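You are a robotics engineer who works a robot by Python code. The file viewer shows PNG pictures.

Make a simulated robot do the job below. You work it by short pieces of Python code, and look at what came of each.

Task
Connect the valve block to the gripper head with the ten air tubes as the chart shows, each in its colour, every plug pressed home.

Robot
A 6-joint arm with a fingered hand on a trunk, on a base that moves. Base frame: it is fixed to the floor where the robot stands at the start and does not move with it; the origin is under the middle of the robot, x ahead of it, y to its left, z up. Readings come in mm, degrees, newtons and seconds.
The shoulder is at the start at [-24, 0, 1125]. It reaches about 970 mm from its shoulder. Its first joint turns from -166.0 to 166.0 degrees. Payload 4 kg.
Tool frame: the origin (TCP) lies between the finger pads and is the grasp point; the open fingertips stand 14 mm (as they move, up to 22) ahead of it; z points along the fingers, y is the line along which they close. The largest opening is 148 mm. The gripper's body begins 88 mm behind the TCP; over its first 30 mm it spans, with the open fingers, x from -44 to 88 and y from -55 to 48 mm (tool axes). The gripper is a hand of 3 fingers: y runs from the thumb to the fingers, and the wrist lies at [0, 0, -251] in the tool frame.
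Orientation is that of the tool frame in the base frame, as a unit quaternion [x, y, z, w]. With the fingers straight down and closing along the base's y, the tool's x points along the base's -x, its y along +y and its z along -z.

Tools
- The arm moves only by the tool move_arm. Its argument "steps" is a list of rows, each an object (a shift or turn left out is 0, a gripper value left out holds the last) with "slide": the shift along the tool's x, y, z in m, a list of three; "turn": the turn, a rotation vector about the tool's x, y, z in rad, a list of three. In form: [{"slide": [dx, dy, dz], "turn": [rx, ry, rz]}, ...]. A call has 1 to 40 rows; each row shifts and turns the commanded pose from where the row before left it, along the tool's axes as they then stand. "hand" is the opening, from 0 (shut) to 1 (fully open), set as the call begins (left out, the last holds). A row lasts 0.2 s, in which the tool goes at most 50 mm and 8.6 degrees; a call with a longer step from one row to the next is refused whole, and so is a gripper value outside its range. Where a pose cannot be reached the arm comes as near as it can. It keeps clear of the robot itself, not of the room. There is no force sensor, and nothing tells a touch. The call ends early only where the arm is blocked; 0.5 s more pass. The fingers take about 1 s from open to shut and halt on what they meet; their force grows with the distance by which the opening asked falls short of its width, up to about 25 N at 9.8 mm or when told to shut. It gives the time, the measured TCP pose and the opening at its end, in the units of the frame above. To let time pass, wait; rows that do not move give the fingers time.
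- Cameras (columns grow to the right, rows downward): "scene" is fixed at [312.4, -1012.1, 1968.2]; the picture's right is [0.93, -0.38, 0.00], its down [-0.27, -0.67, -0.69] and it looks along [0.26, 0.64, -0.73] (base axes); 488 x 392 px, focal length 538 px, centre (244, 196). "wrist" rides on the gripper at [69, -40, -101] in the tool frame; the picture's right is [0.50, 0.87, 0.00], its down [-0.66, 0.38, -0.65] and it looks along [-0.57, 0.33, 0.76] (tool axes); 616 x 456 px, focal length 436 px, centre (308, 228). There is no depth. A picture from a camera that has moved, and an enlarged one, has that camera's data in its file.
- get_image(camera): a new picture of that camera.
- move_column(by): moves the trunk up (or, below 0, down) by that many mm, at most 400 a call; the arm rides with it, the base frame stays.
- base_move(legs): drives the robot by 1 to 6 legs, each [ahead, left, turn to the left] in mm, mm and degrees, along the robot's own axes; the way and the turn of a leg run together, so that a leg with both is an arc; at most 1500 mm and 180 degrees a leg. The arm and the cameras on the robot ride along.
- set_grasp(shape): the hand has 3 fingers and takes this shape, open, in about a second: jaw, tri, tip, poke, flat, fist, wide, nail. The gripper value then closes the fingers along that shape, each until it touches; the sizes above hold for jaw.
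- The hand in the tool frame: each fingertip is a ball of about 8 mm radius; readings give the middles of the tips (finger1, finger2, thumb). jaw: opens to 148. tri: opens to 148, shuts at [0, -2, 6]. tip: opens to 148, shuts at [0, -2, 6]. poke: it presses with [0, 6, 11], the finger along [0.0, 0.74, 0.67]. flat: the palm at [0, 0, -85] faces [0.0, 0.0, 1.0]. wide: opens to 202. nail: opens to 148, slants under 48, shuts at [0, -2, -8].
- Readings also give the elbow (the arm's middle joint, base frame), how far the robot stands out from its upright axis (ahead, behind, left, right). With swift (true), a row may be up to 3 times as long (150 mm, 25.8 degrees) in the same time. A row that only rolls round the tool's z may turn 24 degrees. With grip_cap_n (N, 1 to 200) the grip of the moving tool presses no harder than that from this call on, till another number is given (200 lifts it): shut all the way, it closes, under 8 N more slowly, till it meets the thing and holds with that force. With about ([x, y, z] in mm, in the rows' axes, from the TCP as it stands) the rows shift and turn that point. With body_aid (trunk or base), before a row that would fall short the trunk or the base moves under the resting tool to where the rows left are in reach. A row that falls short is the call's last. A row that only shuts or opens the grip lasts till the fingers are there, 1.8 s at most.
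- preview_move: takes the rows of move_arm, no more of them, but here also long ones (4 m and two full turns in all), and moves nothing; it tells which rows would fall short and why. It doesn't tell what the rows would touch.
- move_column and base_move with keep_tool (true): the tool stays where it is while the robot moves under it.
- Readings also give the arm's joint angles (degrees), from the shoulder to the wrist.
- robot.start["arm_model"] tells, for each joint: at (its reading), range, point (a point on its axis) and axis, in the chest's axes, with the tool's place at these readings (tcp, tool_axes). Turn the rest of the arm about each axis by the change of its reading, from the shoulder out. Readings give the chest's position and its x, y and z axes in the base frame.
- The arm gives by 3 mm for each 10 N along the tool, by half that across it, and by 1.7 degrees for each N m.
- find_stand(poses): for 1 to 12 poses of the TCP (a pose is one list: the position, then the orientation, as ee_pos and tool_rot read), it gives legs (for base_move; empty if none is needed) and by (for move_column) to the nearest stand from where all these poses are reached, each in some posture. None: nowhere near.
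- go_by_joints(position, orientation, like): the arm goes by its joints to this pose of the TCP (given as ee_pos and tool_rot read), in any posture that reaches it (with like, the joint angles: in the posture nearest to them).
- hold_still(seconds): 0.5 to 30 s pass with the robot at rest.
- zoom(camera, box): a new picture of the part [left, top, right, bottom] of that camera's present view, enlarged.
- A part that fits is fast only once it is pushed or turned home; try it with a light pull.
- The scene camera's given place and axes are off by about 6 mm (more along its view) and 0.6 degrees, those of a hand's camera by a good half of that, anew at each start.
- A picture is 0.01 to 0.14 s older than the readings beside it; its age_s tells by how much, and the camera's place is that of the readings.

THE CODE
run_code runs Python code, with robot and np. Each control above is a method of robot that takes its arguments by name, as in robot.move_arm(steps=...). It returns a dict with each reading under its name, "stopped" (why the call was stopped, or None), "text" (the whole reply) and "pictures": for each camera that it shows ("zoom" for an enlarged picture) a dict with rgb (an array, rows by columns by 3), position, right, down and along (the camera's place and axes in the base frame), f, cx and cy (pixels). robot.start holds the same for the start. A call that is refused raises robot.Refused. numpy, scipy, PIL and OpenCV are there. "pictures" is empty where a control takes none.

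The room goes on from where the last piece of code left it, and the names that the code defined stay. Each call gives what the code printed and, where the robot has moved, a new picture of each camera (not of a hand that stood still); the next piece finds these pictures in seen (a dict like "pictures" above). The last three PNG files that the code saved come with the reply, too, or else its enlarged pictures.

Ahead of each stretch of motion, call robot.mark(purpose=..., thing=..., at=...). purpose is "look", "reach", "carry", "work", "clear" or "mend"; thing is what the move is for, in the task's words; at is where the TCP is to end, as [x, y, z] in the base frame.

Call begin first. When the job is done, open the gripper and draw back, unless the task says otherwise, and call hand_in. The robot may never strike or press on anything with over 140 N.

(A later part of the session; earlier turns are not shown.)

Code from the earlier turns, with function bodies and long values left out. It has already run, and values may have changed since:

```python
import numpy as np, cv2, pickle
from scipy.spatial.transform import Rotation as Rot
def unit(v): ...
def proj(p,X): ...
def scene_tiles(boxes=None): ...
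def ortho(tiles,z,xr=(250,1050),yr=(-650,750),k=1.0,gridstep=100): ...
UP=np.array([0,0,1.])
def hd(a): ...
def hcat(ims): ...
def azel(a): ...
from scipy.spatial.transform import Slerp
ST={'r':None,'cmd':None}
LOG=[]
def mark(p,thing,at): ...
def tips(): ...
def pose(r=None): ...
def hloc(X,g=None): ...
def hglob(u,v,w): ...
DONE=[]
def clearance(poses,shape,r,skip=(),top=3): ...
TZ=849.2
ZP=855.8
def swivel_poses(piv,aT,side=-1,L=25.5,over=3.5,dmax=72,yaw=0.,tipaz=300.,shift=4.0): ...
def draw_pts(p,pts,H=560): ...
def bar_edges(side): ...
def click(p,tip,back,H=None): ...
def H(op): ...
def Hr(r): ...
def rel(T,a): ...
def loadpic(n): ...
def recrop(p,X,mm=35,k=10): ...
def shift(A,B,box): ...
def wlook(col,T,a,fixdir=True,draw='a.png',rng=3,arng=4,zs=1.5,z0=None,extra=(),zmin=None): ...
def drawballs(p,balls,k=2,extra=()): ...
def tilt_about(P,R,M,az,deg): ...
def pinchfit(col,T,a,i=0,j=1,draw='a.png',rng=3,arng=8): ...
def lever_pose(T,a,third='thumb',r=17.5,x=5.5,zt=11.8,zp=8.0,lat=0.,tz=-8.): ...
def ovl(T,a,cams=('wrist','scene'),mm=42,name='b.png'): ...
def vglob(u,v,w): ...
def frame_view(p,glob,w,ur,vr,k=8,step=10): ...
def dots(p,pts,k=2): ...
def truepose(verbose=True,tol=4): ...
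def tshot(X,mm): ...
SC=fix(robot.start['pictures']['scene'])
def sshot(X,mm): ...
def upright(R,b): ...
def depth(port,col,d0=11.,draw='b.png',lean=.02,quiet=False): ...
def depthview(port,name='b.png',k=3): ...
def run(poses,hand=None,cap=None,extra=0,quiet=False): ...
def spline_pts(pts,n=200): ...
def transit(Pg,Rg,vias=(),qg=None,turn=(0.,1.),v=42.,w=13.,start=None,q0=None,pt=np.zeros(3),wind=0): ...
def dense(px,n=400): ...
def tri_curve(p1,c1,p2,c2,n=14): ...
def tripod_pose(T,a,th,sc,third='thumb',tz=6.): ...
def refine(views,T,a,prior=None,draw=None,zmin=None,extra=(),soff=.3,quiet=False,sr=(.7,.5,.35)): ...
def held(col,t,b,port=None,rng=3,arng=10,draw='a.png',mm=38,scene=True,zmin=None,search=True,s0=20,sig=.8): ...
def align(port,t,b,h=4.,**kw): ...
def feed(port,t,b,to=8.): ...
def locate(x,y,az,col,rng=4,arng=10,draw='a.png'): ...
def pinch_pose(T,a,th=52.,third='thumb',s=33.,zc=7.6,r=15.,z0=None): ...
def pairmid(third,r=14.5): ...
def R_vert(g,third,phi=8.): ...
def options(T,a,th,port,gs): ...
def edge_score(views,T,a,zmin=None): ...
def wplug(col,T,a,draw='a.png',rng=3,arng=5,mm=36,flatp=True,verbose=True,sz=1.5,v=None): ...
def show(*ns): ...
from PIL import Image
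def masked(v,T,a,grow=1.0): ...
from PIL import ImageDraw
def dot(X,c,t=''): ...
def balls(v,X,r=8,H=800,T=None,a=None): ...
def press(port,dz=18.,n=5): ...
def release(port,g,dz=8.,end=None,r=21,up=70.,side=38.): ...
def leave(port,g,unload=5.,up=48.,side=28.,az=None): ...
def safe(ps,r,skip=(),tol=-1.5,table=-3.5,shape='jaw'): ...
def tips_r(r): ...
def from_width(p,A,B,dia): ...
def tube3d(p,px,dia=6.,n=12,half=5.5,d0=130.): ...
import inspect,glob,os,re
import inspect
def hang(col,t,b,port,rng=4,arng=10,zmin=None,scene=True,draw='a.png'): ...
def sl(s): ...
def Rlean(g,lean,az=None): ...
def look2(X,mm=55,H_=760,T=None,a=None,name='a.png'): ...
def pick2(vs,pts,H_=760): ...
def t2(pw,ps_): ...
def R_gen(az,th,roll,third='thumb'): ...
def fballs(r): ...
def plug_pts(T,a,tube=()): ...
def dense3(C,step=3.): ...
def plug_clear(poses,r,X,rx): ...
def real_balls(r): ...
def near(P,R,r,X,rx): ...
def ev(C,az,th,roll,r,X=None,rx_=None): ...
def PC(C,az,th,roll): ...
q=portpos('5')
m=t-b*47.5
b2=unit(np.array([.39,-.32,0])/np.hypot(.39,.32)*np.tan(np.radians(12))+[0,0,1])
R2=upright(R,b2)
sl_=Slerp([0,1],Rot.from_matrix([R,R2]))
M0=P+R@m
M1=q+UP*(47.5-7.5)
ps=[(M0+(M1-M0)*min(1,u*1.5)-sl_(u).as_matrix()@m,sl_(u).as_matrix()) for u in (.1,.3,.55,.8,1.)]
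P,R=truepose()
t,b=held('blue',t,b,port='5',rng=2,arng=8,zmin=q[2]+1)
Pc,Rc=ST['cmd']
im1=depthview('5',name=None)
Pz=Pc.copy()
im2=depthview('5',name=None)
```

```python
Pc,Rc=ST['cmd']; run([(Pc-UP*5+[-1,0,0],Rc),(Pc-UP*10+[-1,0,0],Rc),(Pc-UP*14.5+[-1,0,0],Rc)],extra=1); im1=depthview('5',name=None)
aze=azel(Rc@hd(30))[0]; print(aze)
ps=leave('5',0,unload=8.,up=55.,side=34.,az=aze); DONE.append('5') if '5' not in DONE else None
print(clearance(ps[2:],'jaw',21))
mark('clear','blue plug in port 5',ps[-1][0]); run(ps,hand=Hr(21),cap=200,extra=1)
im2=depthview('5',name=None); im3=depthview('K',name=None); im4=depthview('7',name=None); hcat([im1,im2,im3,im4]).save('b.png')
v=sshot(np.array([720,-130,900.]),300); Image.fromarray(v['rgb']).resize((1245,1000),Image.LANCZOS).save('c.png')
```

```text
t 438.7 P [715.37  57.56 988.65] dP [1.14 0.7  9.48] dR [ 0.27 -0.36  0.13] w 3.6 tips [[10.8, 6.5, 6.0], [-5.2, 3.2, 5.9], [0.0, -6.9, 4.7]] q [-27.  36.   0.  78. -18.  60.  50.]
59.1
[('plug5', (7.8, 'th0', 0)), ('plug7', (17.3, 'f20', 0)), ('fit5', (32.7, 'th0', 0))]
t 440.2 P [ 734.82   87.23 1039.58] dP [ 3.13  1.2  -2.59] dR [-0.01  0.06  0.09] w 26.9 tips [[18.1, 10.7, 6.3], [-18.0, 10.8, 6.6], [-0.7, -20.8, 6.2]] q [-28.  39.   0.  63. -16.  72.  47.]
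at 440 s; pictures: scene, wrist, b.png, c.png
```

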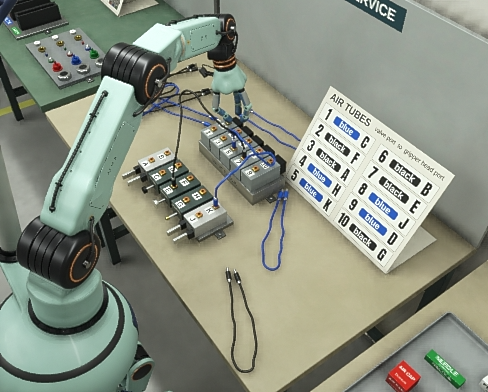

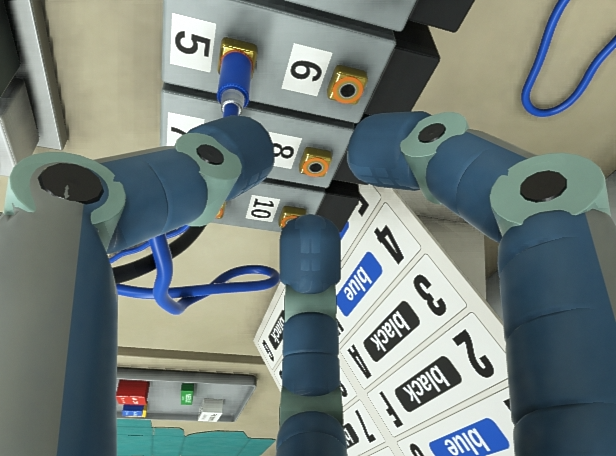

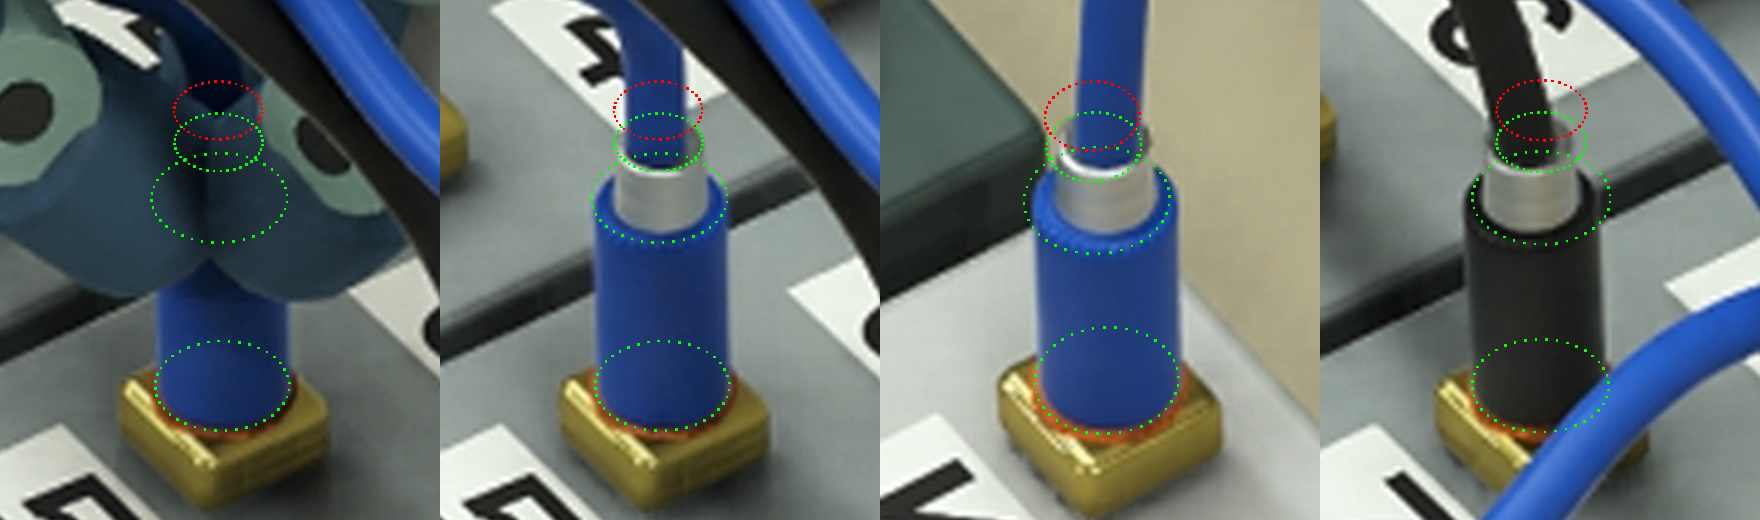

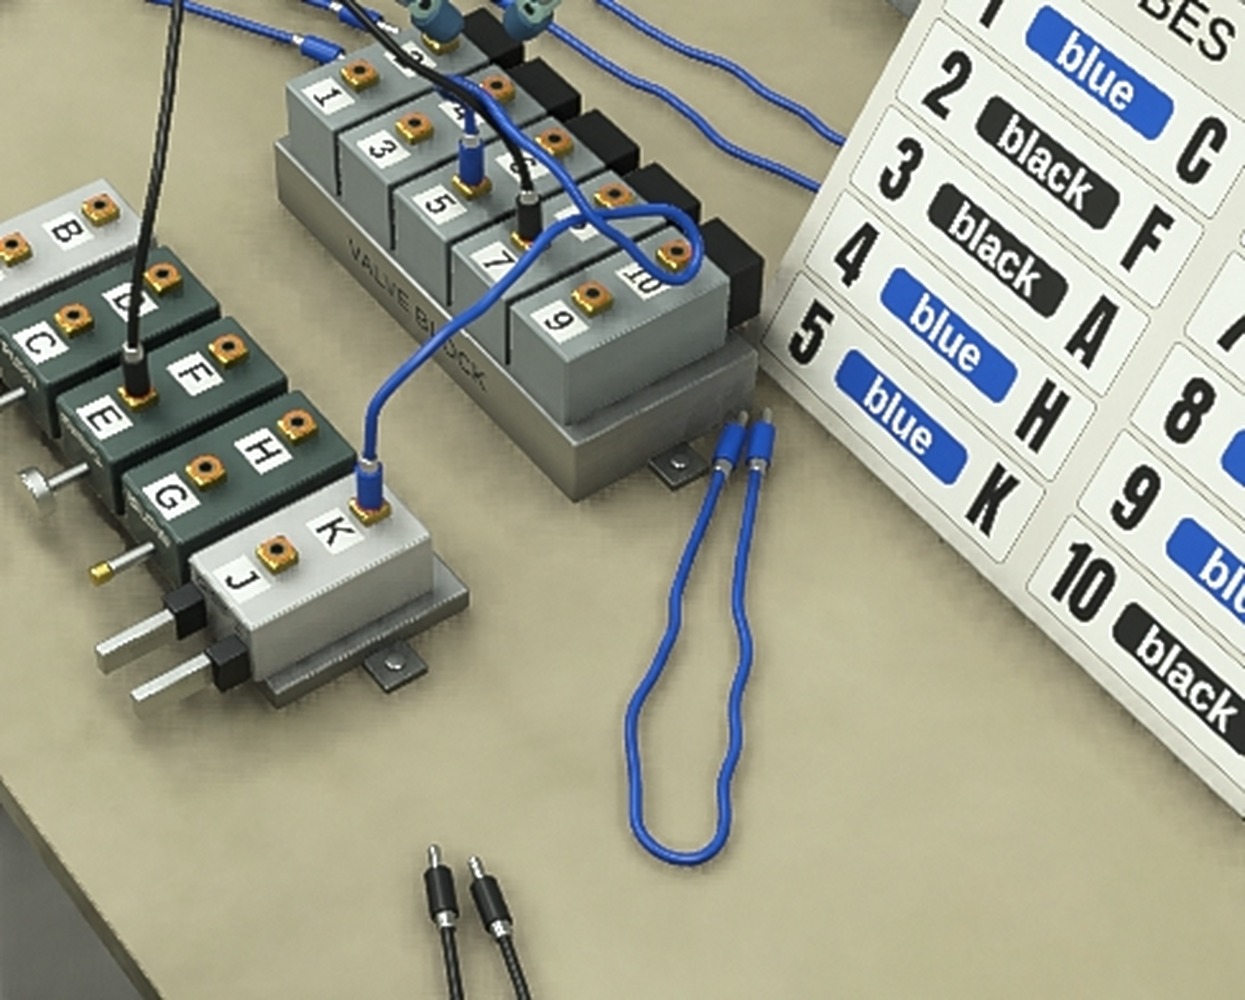

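```python
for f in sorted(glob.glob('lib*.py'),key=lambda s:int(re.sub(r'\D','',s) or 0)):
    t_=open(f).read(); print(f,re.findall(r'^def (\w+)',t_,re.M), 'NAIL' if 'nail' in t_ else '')
print(len(LOG))
prev=None
for r_ in LOG:
    R_=Rot.from_quat(r_['tool_rot']).as_matrix(); th=np.degrees(np.arccos(-R_[2,2])); f=np.array(r_['fingertips'])
    if f[:,2].mean()<0: print(round(r_['time']),np.round(r_['ee_pos']),'z',round(r_['ee_pos'][2]-TZ,1),'th',round(th),'w',r_['grip_width'],f.tolist())
```

```text
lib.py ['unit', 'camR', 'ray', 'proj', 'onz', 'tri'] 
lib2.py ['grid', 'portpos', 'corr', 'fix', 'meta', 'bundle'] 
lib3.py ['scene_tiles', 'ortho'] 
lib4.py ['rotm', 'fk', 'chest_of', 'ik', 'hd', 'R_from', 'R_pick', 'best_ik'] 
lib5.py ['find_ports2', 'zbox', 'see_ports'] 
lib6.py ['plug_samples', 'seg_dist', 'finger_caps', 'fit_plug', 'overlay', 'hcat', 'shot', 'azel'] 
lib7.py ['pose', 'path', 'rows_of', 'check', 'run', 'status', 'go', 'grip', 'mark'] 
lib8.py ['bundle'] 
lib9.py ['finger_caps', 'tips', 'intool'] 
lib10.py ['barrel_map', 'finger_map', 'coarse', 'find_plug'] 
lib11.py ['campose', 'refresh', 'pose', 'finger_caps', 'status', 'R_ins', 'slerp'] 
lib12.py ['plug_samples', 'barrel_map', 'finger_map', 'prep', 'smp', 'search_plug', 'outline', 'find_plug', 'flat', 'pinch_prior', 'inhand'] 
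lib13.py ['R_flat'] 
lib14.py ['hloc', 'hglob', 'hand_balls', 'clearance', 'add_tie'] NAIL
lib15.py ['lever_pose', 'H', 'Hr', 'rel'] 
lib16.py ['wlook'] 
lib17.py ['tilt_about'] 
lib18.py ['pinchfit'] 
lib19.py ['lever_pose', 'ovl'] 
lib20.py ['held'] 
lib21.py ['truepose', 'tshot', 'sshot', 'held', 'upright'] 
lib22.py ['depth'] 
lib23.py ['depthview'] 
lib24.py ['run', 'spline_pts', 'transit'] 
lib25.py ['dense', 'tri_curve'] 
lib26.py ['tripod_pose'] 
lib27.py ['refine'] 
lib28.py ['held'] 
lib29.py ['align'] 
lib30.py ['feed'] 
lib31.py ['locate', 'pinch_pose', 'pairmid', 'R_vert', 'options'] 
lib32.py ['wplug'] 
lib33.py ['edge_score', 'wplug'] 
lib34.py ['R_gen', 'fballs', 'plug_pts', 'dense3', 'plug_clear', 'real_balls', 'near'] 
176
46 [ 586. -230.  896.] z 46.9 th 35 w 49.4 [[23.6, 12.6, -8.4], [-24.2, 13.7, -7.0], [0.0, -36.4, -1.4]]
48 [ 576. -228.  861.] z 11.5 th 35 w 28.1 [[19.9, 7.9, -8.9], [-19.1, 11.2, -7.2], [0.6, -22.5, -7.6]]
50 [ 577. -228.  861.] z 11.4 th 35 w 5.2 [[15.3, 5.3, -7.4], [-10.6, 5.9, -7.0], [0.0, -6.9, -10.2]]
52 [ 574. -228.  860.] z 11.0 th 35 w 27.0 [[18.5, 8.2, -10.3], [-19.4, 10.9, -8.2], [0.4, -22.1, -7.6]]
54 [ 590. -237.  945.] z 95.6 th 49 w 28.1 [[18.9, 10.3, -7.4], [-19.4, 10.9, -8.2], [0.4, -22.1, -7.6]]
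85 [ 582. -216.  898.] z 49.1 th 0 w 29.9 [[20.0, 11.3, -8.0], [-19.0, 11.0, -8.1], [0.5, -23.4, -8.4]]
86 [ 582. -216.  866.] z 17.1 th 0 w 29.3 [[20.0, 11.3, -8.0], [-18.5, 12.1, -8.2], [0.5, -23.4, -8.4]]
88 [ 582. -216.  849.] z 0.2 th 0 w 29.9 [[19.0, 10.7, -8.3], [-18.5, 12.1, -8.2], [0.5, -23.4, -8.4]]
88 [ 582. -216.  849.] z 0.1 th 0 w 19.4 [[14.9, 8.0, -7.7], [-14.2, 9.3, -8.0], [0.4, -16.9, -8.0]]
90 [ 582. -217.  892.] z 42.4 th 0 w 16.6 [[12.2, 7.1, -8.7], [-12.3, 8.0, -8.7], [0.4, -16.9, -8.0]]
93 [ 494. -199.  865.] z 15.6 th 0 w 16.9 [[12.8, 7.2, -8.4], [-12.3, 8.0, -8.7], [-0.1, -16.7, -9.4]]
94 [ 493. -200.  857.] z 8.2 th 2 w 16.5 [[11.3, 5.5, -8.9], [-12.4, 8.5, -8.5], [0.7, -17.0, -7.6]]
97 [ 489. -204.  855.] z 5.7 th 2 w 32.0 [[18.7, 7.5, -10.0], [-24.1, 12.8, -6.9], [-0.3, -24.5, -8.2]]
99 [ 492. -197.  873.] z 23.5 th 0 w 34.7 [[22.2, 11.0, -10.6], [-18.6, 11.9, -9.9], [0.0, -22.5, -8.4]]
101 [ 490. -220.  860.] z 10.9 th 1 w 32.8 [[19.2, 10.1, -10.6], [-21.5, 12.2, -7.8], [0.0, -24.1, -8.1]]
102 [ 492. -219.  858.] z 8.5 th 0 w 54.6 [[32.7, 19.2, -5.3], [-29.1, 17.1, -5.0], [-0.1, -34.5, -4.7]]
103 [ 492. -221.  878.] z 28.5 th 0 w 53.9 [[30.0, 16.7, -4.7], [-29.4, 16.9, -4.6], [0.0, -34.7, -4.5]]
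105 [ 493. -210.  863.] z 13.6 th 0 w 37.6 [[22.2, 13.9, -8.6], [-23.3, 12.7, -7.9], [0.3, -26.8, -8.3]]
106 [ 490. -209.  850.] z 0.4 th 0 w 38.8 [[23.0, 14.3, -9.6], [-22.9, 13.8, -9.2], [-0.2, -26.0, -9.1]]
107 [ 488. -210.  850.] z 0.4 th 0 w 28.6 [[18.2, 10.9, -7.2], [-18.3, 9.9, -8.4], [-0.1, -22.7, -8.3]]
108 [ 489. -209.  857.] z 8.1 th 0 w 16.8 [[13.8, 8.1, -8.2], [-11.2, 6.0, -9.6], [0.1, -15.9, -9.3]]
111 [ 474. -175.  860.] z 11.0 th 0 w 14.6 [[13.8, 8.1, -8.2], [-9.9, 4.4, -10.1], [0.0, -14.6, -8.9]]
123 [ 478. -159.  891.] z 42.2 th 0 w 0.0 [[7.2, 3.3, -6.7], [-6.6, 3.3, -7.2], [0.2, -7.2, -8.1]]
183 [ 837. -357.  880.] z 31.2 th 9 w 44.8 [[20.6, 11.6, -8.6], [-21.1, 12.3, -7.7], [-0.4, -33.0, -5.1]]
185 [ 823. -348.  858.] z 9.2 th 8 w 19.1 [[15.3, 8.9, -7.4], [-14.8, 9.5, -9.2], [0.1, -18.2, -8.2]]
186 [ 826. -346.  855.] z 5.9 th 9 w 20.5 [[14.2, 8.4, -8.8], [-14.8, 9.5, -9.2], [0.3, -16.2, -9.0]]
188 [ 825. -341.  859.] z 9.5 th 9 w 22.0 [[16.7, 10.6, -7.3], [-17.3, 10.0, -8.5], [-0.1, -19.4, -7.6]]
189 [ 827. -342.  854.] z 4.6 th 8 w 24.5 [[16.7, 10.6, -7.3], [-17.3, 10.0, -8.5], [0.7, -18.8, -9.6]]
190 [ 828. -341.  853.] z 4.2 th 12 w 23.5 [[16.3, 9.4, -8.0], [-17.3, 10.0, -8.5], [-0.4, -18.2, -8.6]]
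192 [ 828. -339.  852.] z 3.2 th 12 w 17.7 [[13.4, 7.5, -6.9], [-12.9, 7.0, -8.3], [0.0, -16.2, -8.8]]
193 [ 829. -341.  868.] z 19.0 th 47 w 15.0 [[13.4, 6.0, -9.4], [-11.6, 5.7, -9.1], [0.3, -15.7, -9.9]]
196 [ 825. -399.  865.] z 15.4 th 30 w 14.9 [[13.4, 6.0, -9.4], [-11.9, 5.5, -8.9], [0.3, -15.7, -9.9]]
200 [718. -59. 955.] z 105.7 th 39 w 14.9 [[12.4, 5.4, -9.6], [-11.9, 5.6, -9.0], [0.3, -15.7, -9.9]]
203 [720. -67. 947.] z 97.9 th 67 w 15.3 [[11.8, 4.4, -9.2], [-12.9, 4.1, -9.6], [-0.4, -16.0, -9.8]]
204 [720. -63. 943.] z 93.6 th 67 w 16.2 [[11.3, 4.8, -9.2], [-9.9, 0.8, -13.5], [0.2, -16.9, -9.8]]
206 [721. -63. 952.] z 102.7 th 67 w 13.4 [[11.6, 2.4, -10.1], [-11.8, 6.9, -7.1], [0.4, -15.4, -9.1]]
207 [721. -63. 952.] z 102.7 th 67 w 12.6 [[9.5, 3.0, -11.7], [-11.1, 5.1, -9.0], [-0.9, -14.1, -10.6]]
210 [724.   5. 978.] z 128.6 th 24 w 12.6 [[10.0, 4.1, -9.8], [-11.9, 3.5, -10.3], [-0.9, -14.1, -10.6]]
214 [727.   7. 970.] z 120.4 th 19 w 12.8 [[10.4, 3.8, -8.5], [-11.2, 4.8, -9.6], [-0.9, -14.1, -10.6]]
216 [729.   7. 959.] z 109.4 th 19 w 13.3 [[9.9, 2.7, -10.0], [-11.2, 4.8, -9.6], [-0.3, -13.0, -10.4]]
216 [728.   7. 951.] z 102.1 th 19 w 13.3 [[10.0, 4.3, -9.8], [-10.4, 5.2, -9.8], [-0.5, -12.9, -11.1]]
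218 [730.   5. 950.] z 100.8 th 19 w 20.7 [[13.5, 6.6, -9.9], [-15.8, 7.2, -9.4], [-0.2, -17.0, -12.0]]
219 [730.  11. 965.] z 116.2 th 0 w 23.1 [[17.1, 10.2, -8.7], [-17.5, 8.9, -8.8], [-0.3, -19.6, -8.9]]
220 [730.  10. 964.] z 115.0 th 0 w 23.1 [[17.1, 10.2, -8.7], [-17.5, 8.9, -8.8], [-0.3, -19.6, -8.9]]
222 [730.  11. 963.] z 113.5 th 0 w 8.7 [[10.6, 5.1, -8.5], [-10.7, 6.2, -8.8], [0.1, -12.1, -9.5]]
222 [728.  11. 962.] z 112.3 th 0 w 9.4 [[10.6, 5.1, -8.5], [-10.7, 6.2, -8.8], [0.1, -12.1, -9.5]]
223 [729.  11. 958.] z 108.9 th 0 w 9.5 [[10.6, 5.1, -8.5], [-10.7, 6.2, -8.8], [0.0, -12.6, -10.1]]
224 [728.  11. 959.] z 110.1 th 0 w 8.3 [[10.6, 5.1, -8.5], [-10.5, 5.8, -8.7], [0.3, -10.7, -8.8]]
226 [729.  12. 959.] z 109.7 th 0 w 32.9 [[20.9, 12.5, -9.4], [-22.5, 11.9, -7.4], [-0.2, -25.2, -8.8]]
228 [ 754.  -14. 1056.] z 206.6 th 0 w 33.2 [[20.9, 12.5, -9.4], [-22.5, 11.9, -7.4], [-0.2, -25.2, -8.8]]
at 440 s; pictures: none, as the robot has not moved
```

```python
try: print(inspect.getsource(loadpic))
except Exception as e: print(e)
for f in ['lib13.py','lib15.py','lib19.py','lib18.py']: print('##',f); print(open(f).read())
print(os.listdir('.')); print(os.listdir('..'))
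for d in os.listdir('.'):
    if os.path.isdir(d): print(d,len(os.listdir(d)),sorted(os.listdir(d))[:10])
```

```text
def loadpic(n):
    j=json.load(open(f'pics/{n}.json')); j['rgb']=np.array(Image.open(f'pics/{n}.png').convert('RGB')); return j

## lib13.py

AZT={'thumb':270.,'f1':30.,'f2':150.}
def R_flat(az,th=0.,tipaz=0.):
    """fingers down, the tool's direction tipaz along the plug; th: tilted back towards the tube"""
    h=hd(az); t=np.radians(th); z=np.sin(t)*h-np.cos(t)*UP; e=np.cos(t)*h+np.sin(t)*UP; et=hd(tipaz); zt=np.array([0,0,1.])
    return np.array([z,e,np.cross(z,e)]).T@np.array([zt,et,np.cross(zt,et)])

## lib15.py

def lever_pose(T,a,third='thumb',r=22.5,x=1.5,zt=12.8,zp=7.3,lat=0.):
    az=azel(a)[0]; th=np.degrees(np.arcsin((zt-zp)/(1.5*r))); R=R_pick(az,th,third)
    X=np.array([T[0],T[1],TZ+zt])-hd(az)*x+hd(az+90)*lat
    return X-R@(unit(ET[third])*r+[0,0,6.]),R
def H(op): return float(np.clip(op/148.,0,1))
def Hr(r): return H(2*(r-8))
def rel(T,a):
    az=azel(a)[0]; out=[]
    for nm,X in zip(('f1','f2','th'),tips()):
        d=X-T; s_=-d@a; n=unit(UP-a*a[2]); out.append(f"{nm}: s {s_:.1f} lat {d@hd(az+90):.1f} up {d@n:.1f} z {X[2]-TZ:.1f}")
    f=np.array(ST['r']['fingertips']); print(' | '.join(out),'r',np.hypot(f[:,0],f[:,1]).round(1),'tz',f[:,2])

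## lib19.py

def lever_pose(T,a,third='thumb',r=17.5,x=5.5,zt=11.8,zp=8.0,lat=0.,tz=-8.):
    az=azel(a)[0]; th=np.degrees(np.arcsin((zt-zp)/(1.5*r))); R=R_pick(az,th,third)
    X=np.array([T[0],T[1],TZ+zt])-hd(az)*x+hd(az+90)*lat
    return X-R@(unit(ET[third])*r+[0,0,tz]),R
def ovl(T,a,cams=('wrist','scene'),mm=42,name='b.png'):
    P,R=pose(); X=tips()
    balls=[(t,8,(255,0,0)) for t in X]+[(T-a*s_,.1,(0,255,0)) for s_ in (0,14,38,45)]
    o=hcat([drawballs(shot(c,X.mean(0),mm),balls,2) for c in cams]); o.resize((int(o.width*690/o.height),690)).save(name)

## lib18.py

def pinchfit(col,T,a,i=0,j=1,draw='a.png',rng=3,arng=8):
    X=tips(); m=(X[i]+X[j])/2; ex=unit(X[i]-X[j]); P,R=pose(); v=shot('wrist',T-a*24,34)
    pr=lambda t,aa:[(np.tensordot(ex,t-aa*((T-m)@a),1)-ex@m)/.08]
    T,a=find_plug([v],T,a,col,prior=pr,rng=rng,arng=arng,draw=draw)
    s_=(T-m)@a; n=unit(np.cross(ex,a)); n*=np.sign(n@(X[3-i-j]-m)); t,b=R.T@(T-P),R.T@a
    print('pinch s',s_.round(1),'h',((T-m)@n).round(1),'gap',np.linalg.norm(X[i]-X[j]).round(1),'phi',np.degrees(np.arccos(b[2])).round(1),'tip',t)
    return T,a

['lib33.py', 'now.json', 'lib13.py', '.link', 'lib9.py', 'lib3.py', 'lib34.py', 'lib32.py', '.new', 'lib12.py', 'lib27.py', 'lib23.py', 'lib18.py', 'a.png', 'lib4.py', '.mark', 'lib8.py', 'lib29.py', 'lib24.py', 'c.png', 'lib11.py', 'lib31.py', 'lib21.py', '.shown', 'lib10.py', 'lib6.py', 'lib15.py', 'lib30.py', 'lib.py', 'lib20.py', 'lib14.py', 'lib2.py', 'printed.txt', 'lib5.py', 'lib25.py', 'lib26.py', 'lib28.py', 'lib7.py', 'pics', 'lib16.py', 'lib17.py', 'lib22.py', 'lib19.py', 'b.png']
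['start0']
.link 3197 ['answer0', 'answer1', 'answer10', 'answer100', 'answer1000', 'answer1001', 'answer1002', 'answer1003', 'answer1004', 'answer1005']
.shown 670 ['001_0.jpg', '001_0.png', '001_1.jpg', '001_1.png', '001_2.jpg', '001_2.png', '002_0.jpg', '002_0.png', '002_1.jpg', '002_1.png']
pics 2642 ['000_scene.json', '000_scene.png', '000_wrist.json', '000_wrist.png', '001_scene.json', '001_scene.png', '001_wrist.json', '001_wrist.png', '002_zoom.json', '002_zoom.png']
at 440 s; pictures: none, as the robot has not moved
```

```python
import json
j=json.load(open('pics/001_wrist.json')); print(j.keys())
L=[]
for f in sorted(glob.glob('pics/*_wrist.json'),key=lambda s:int(os.path.basename(s).split('_')[0])):
    j=json.load(open(f)); L.append((os.path.basename(f)[:-5],np.array(j['position']),np.array(j['along'])))
def findpic(tt):
    r_=min(LOG,key=lambda r:abs(r['time']-tt)); P_,R_=np.array(r_['ee_pos']),Rot.from_quat(r_['tool_rot']).as_matrix(); c=P_+R_@[69,-40,-101]
    d=np.array([np.linalg.norm(l[1]-c) for l in L]); ok=np.nonzero(d<d.min()+.25)[0]; return [L[i][0] for i in ok]
for tt in (48,50,86,88,90,93,94,107,108,111,190,192,193,196,200,204,210): print(tt,findpic(tt))
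```

```text
dict_keys(['position', 'right', 'down', 'along', 'f', 'cx', 'cy', 'age_s'])
48 ['206_wrist', '207_wrist', '211_wrist']
50 ['206_wrist', '207_wrist', '211_wrist']
86 ['306_wrist', '307_wrist', '311_wrist']
88 ['313_wrist', '315_wrist', '316_wrist', '320_wrist']
90 ['322_wrist', '323_wrist', '328_wrist', '333_wrist']
93 ['335_wrist', '336_wrist', '340_wrist']
94 ['342_wrist']
107 ['389_wrist']
108 ['391_wrist', '392_wrist', '396_wrist', '397_wrist']
111 ['399_wrist', '400_wrist', '404_wrist', '408_wrist']
190 ['677_wrist']
192 ['679_wrist', '680_wrist', '682_wrist', '686_wrist']
193 ['688_wrist', '689_wrist', '691_wrist', '692_wrist', '693_wrist']
196 ['695_wrist', '696_wrist', '698_wrist', '699_wrist', '704_wrist']
200 ['707_wrist', '708_wrist', '710_wrist', '712_wrist', '713_wrist']
204 ['725_wrist', '726_wrist', '728_wrist']
210 ['742_wrist', '743_wrist', '747_wrist', '749_wrist', '750_wrist', '754_wrist', '755_wrist']
at 440 s; pictures: none, as the robot has not moved
```

```python
names=['206','211','306','315','322','335','342','389','391','677','679','688','695','707','725','742']
ims=[]
for n in names:
    im=Image.open(f'pics/{n}_wrist.png').convert('RGB').crop((170,20,450,280)).resize((448,416),Image.LANCZOS); ImageDraw.Draw(im).text((5,5),n,fill=(255,0,0)); ims.append(im)
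M=Image.new('RGB',(448*4,416*4))
for i,im in enumerate(ims): M.paste(im,(448*(i%4),416*(i//4)))
M.save('a.png')
```

```text
at 440 s; pictures: a.png
```

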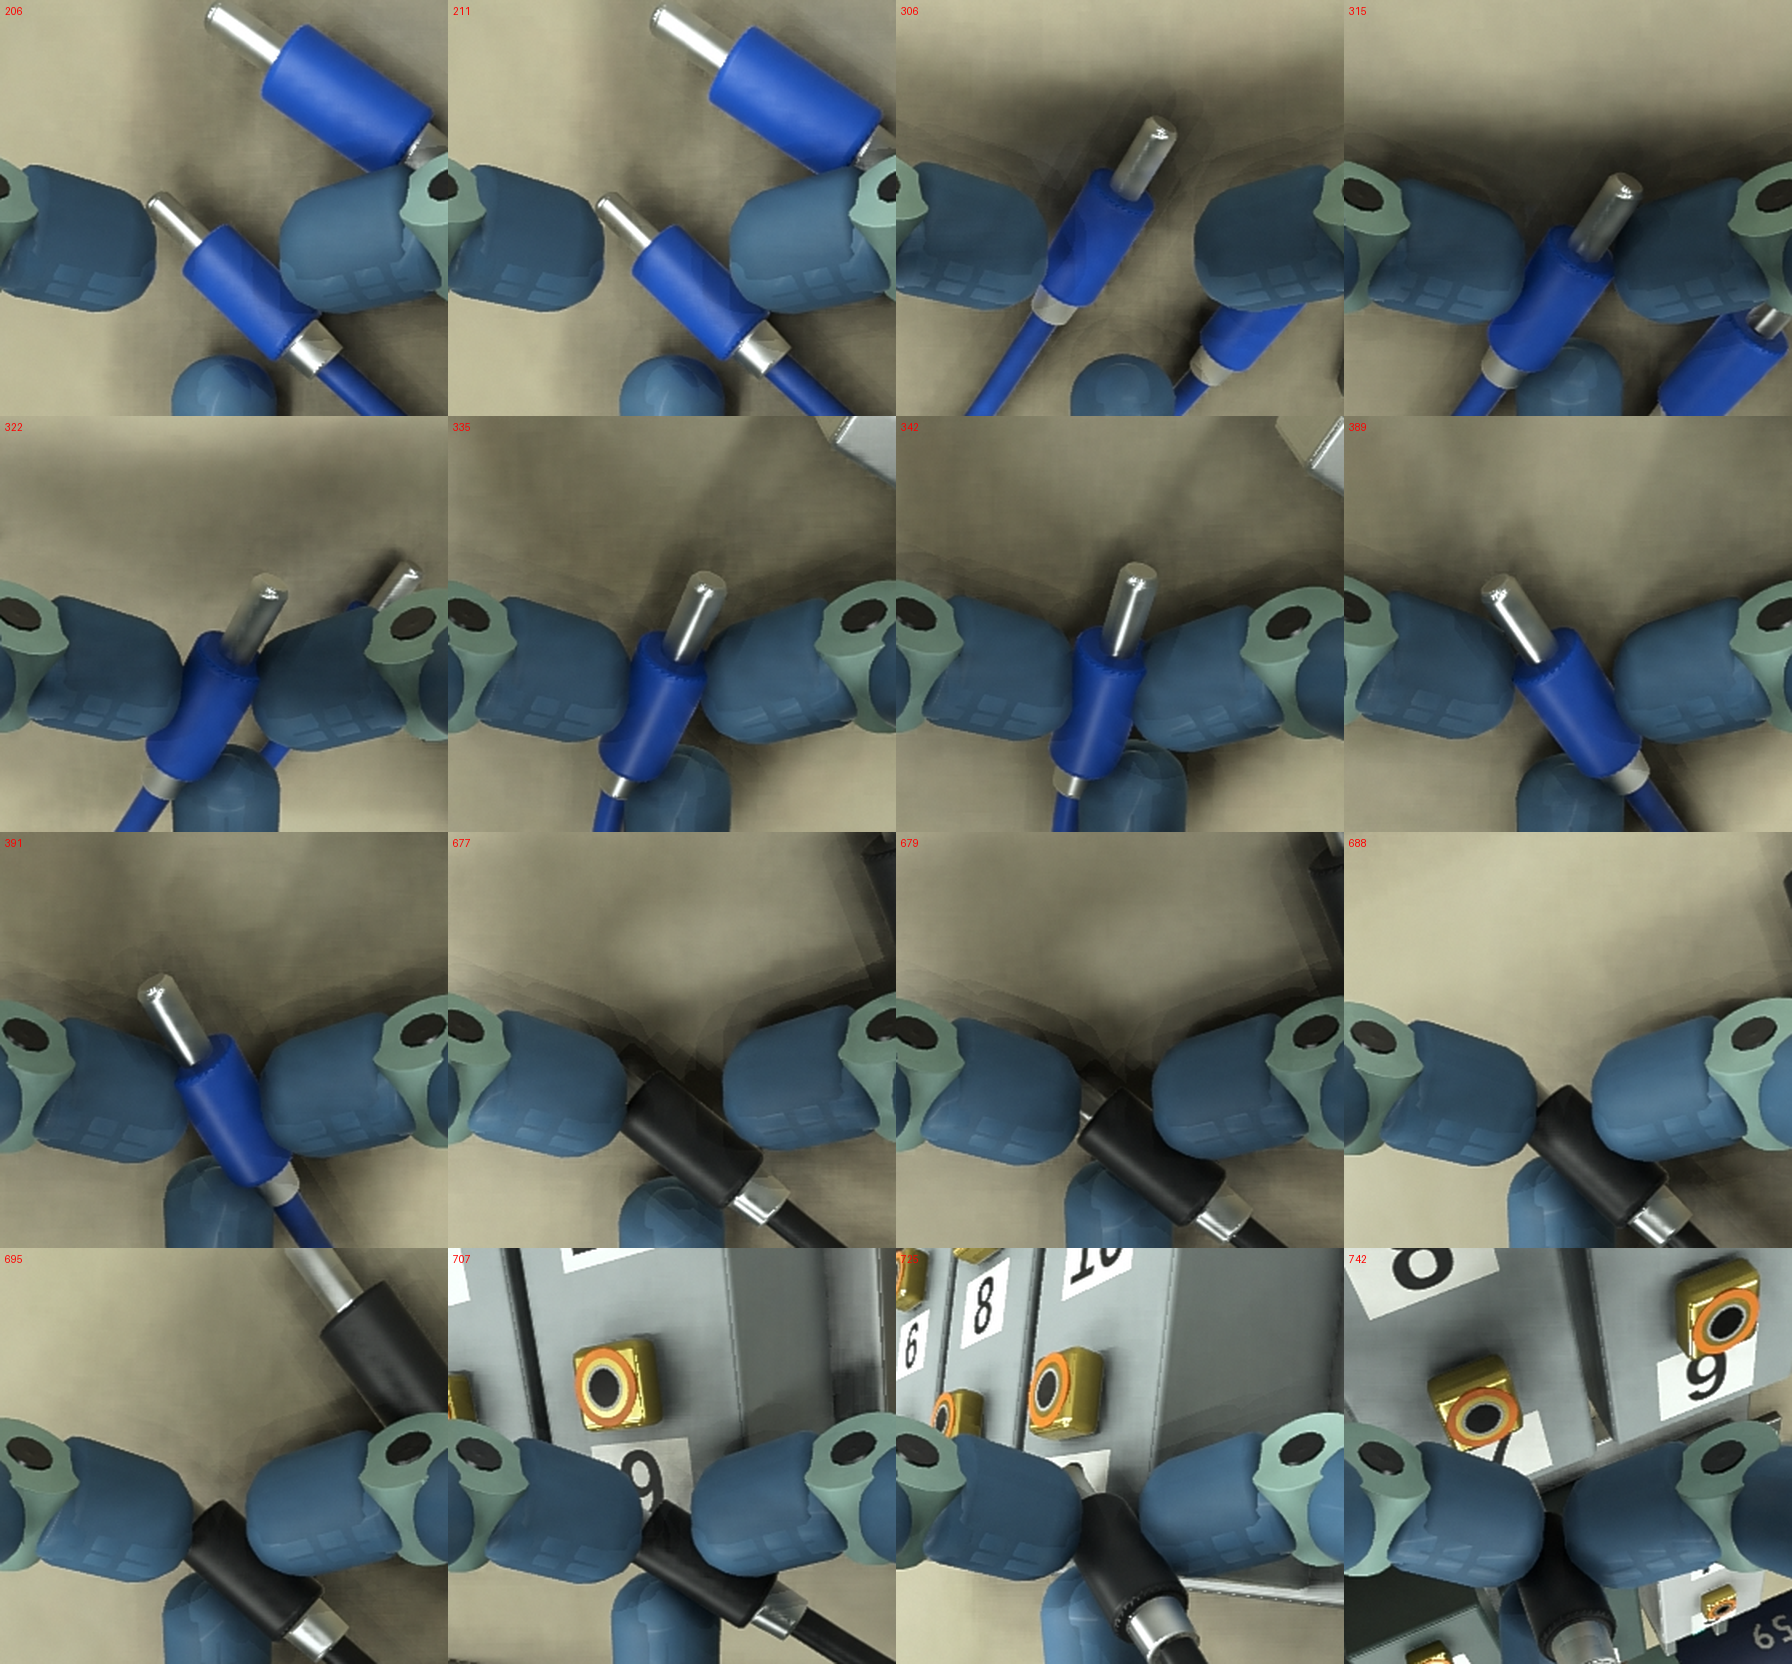

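```python
for r_ in LOG:
    if 226<r_['time']<396:
        R_=Rot.from_quat(r_['tool_rot']).as_matrix(); th=np.degrees(np.arccos(-R_[2,2]))
        print(round(r_['time']),np.round(r_['ee_pos'][:2]).astype(int).tolist(),round(r_['ee_pos'][2]-TZ),'th',round(th),'az',round(azel(R_[:,2])[0]),'w',r_['grip_width'],end=' | ')
fs=sorted(glob.glob('pics/*_scene.png'),key=lambda s:int(os.path.basename(s).split('_')[0])); idx=[int(os.path.basename(s).split('_')[0]) for s in fs]
sel=[fs[int(np.argmin(np.abs(np.array(idx)-n)))] for n in (690,706,745,790,810,830,860,900)]
M=Image.new('RGB',(500*4,500*2))
for i,f in enumerate(sel):
    im=Image.open(f).convert('RGB').crop((130,60,400,330)).resize((500,500),Image.LANCZOS); ImageDraw.Draw(im).text((5,5),f,fill=(255,0,0)); M.paste(im,(500*(i%4),500*(i//4)))
M.save('a.png')
```

```text
228 [754, -14] 207 th 0 az 58 w 33.2 | 235 [762, -192] 54 th 36 az -36 w 27.0 | 237 [760, -192] 27 th 36 az -37 w 26.8 | 238 [760, -192] 28 th 36 az -37 w 10.1 | 244 [523, 11] 122 th 22 az 16 w 8.8 | 245 [525, 12] 118 th 5 az 15 w 8.8 | 246 [523, 15] 106 th 7 az 23 w 8.7 | 248 [523, 16] 97 th 7 az 24 w 10.1 | 249 [523, 13] 100 th 7 az 23 w 7.6 | 250 [523, 15] 98 th 7 az 23 w 27.9 | 255 [771, -190] 32 th 52 az 61 w 22.0 | 256 [773, -190] 18 th 52 az 60 w 22.7 | 257 [772, -190] 18 th 52 az 60 w 10.3 | 259 [741, -165] 34 th 52 az 60 w 11.3 | 261 [734, -162] 24 th 60 az 60 w 11.1 | 266 [711, -75] 122 th 66 az 57 w 10.2 | 269 [530, -197] 34 th 55 az 155 w 19.4 | 270 [523, -196] 19 th 55 az 155 w 19.6 | 270 [522, -196] 18 th 55 az 155 w 11.3 | 273 [398, -216] 18 th 55 az 172 w 10.1 | 275 [383, -222] 10 th 50 az 179 w 10.1 | 277 [375, -221] 3 th 34 az -178 w 23.7 | 278 [378, -218] -3 th 28 az 177 w 22.9 | 279 [379, -217] -4 th 28 az 177 w 10.6 | 308 [599, -94] 114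 th 26 az -54 w 10.6 | 310 [600, -94] 106 th 25 az -56 w 11.2 | 312 [599, -95] 93 th 22 az -56 w 11.3 | 314 [599, -90] 78 th 22 az -55 w 11.0 | 315 [602, -98] 90 th 8 az -53 w 21.8 | 317 [602, -97] 90 th 8 az -53 w 7.8 | 318 [602, -98] 91 th 8 az -54 w 7.8 | 318 [603, -97] 90 th 8 az -52 w 7.9 | 320 [580, -65] 150 th 8 az -52 w 28.1 | 321 [604, -98] 98 th 4 az -60 w 22.2 | 323 [604, -98] 98 th 4 az -60 w 6.8 | 324 [604, -97] 95 th 4 az -53 w 8.9 | 327 [440, -91] 33 th 16 az 136 w 21.4 | 328 [450, -89] 18 th 17 az 134 w 21.0 | 329 [451, -90] 17 th 17 az 134 w 12.5 | 332 [357, -213] 13 th 38 az 172 w 10.4 | 334 [416, -169] 32 th 32 az -180 w 21.8 | 335 [429, -169] 19 th 33 az 177 w 22.2 | 336 [429, -167] 18 th 33 az 177 w 12.2 | 338 [358, -192] 10 th 46 az -176 w 10.3 | 339 [382, -182] 2 th 30 az -171 w 21.3 | 340 [385, -183] 2 th 30 az -170 w 11.1 | 362 [713, 64] 148 th 19 az -62 w 11.4 | 374 [717, 68] 134 th 28 az -58 w 0.0 | 376 [761, 5] 137 th 0 az -30 w 45.5 | 379 [774, -68] 119 th 3 az -79 w 47.2 | 383 [776, -67] 120 th 4 az -74 w 47.4 | 385 [768, -66] 107 th 50 az 99 w 48.2 | 387 [770, -72] 95 th 55 az 91 w 46.7 | 390 [770, -72] 96 th 55 az 91 w 0.1 | 391 [774, -78] 98 th 53 az 84 w 0.1 | 393 [798, -90] 89 th 48 az 48 w 26.4 | 395 [797, -89] 64 th 42 az 43 w 20.6 |
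at 440 s; pictures: a.png
```

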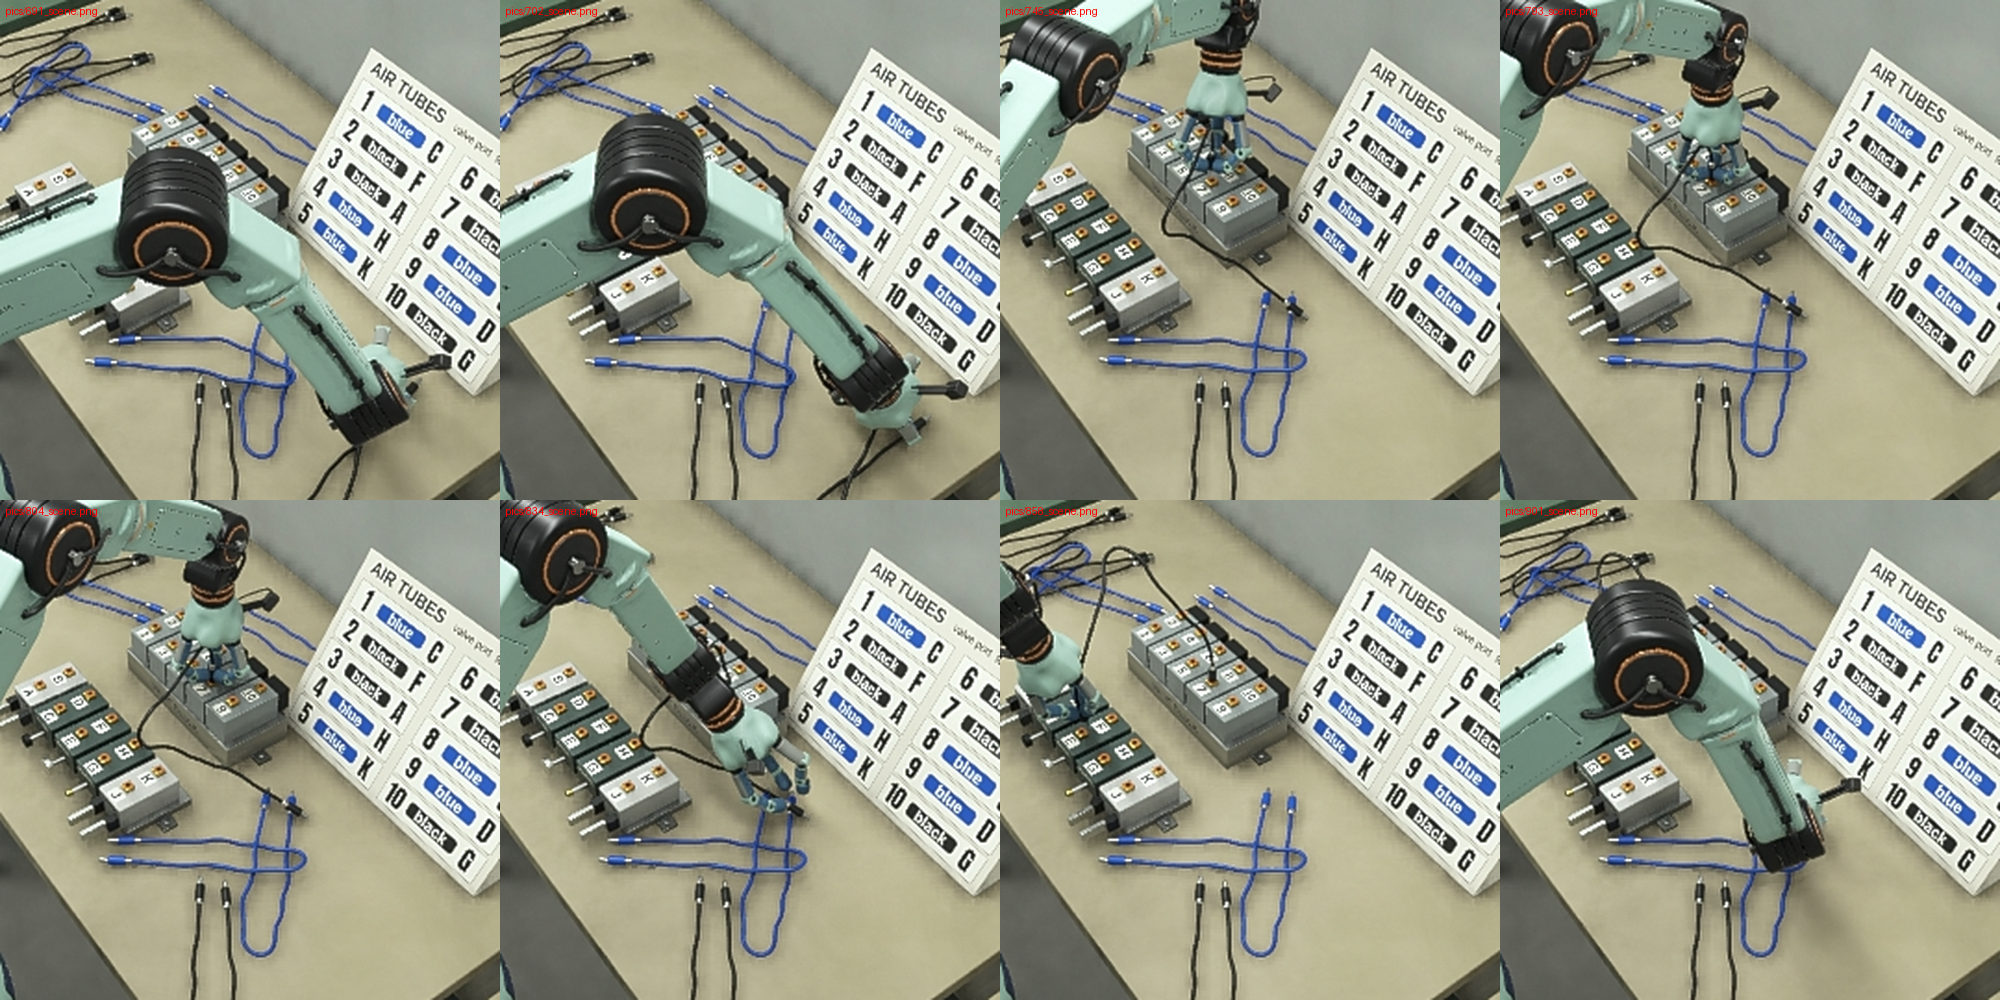

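```python
show('locate'); 
tiles=scene_tiles([[200,150,322,248],[200,230,322,328],[180,294,302,392]])
im=ortho(tiles,ZP,(380,900),(-600,0),2.0,50); d=ImageDraw.Draw(im)
e=[hglob(-177.5,v_,0) for v_ in (-600,100)]; d.line([((0-p[1])*2,(900-p[0])*2) for p in e],fill=(0,255,0))
im.save('c.png')
```

```text
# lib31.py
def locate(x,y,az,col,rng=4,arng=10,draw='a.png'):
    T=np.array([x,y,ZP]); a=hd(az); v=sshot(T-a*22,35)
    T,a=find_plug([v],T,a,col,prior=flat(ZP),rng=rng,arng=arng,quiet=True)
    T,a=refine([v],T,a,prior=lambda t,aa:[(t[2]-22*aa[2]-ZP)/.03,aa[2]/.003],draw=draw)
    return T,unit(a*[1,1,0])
at 440 s; pictures: c.png
```

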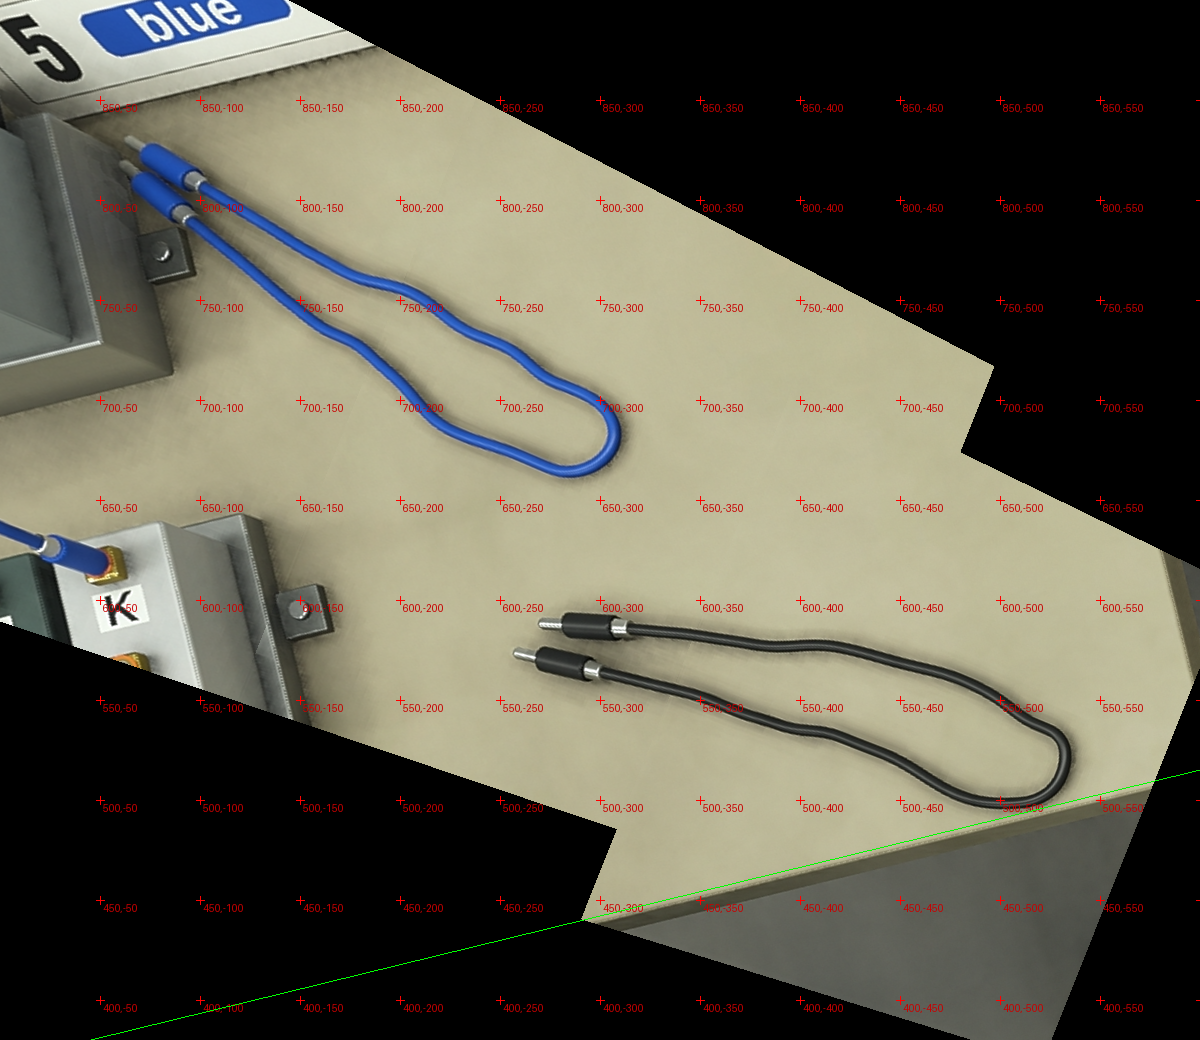

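```python
tiles=scene_tiles([[260,280,382,378],[340,230,462,328],[366,200,488,298],[300,294,422,392],[366,294,488,392],[230,294,352,392]])
im=ortho(tiles,TZ,(450,1150),(-800,-350),1.6,50); im.save('c.png')
Ta,aa=locate(820,-61,49,'blue',draw='a.png'); Tb,ab=locate(831,-62,58,'blue',draw='b.png')
```

```text
refined [818.18 -61.09 855.71] (50.4, -0.2) n 173 inl 119 med 0.095 off [0. 0.] sd [0.04 0.05 0.03]
refined [830.38 -63.94 855.71] (57.8, -0.2) n 169 inl 116 med 0.084 off [0. 0.] sd [0.03 0.05 0.03]
at 440 s; pictures: c.png, a.png, b.png
```

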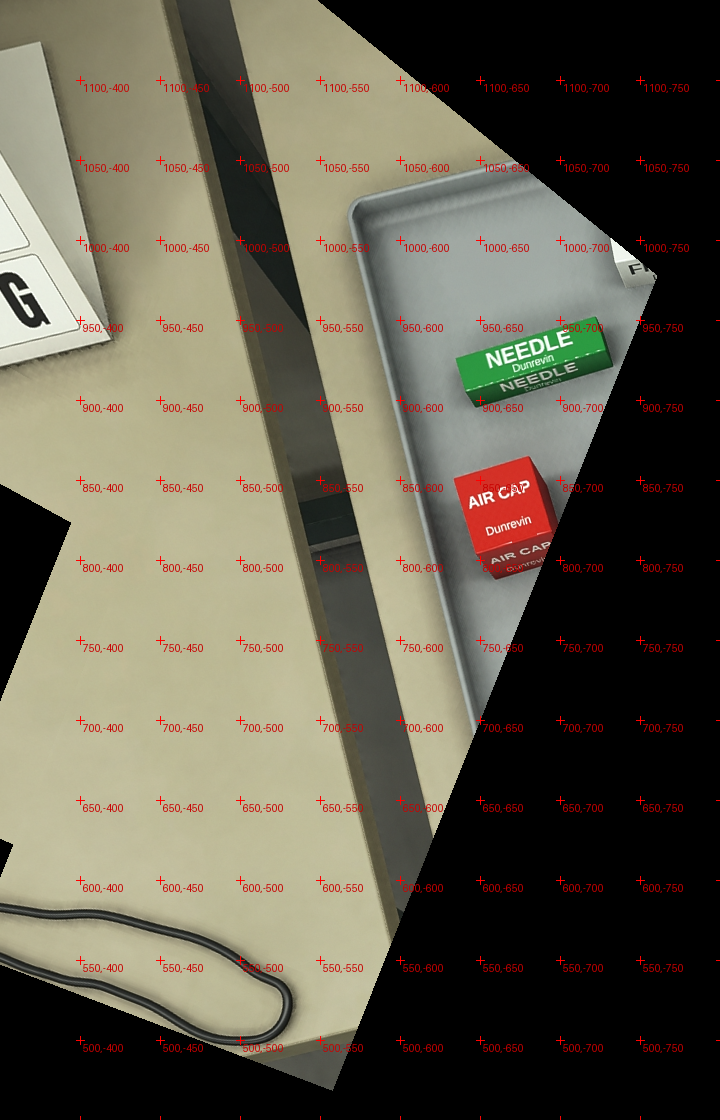

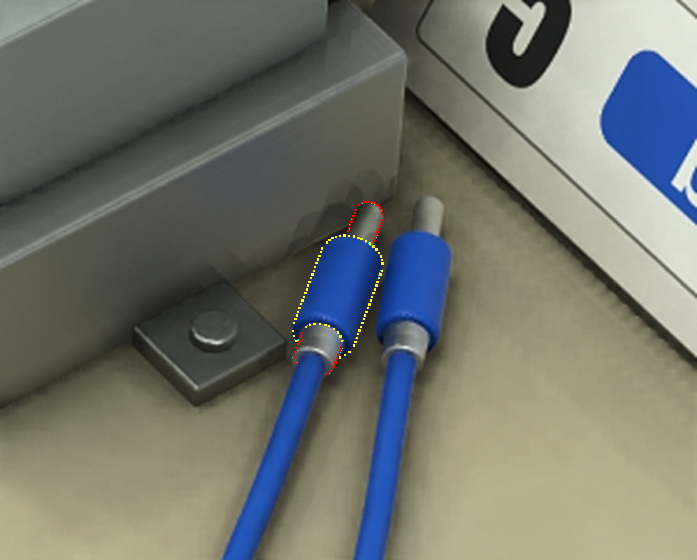

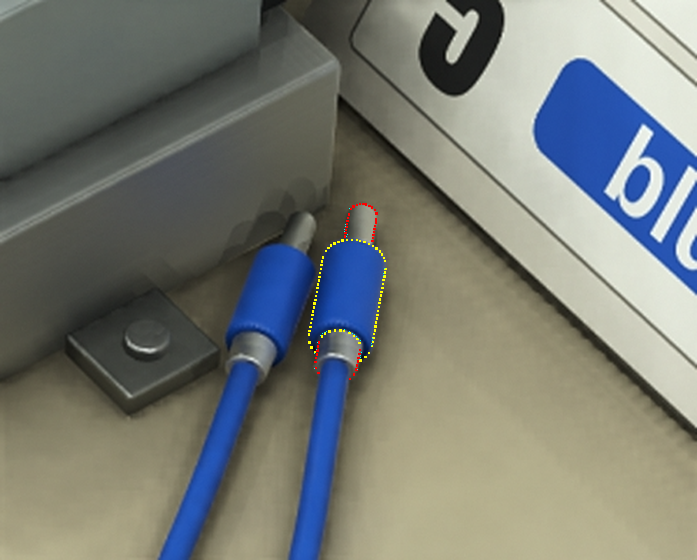

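```python
truepose(); z=dict(robot.zoom(camera='wrist',box=[110,310,290,443])['pictures']['zoom']); 
for k_ in('position','right','down','along'): z[k_]=ST['cam'][k_]
im=Image.fromarray(z['rgb']).resize((1232,912),Image.LANCZOS); d=ImageDraw.Draw(im); kz=1232/z['rgb'].shape[1]
def px2xy(u,v_): return np.array([1150-v_/1.6,-350-u/1.6,TZ])
own=[px2xy(162,0),px2xy(392,940)]; nb=[px2xy(231,0),px2xy(436,840)]
print([hloc(p).round(1) for p in own+nb])
def ln(A,B,col):
    for t_ in np.linspace(-.3,1.3,60):
        u,w_=proj(z,A+(B-A)*t_)*kz; d.ellipse([u-2,w_-2,u+2,w_+2],fill=col)
ln(*own,(0,255,0))
for dz,col in ((0,(255,0,0)),(-30,(0,0,255)),(30,(255,255,0))):
    ln(*[SC['position']+(p-SC['position'])*(TZ+dz-SC['position'][2])/(TZ-SC['position'][2]) for p in nb],col)
im.save('b.png')
```

```text
ports ['6', '8'] shift [-0.48 -1.    0.4 ] rot [-0.04  0.01 -0.04] res 0.05
[array([ 474.7, -600. ,    0. ]), array([-130.1, -601. ,    0. ]), array([ 464.6, -641.9,    0. ]), array([ -75.9, -642.5,    0. ])]
at 440 s; pictures: b.png
```

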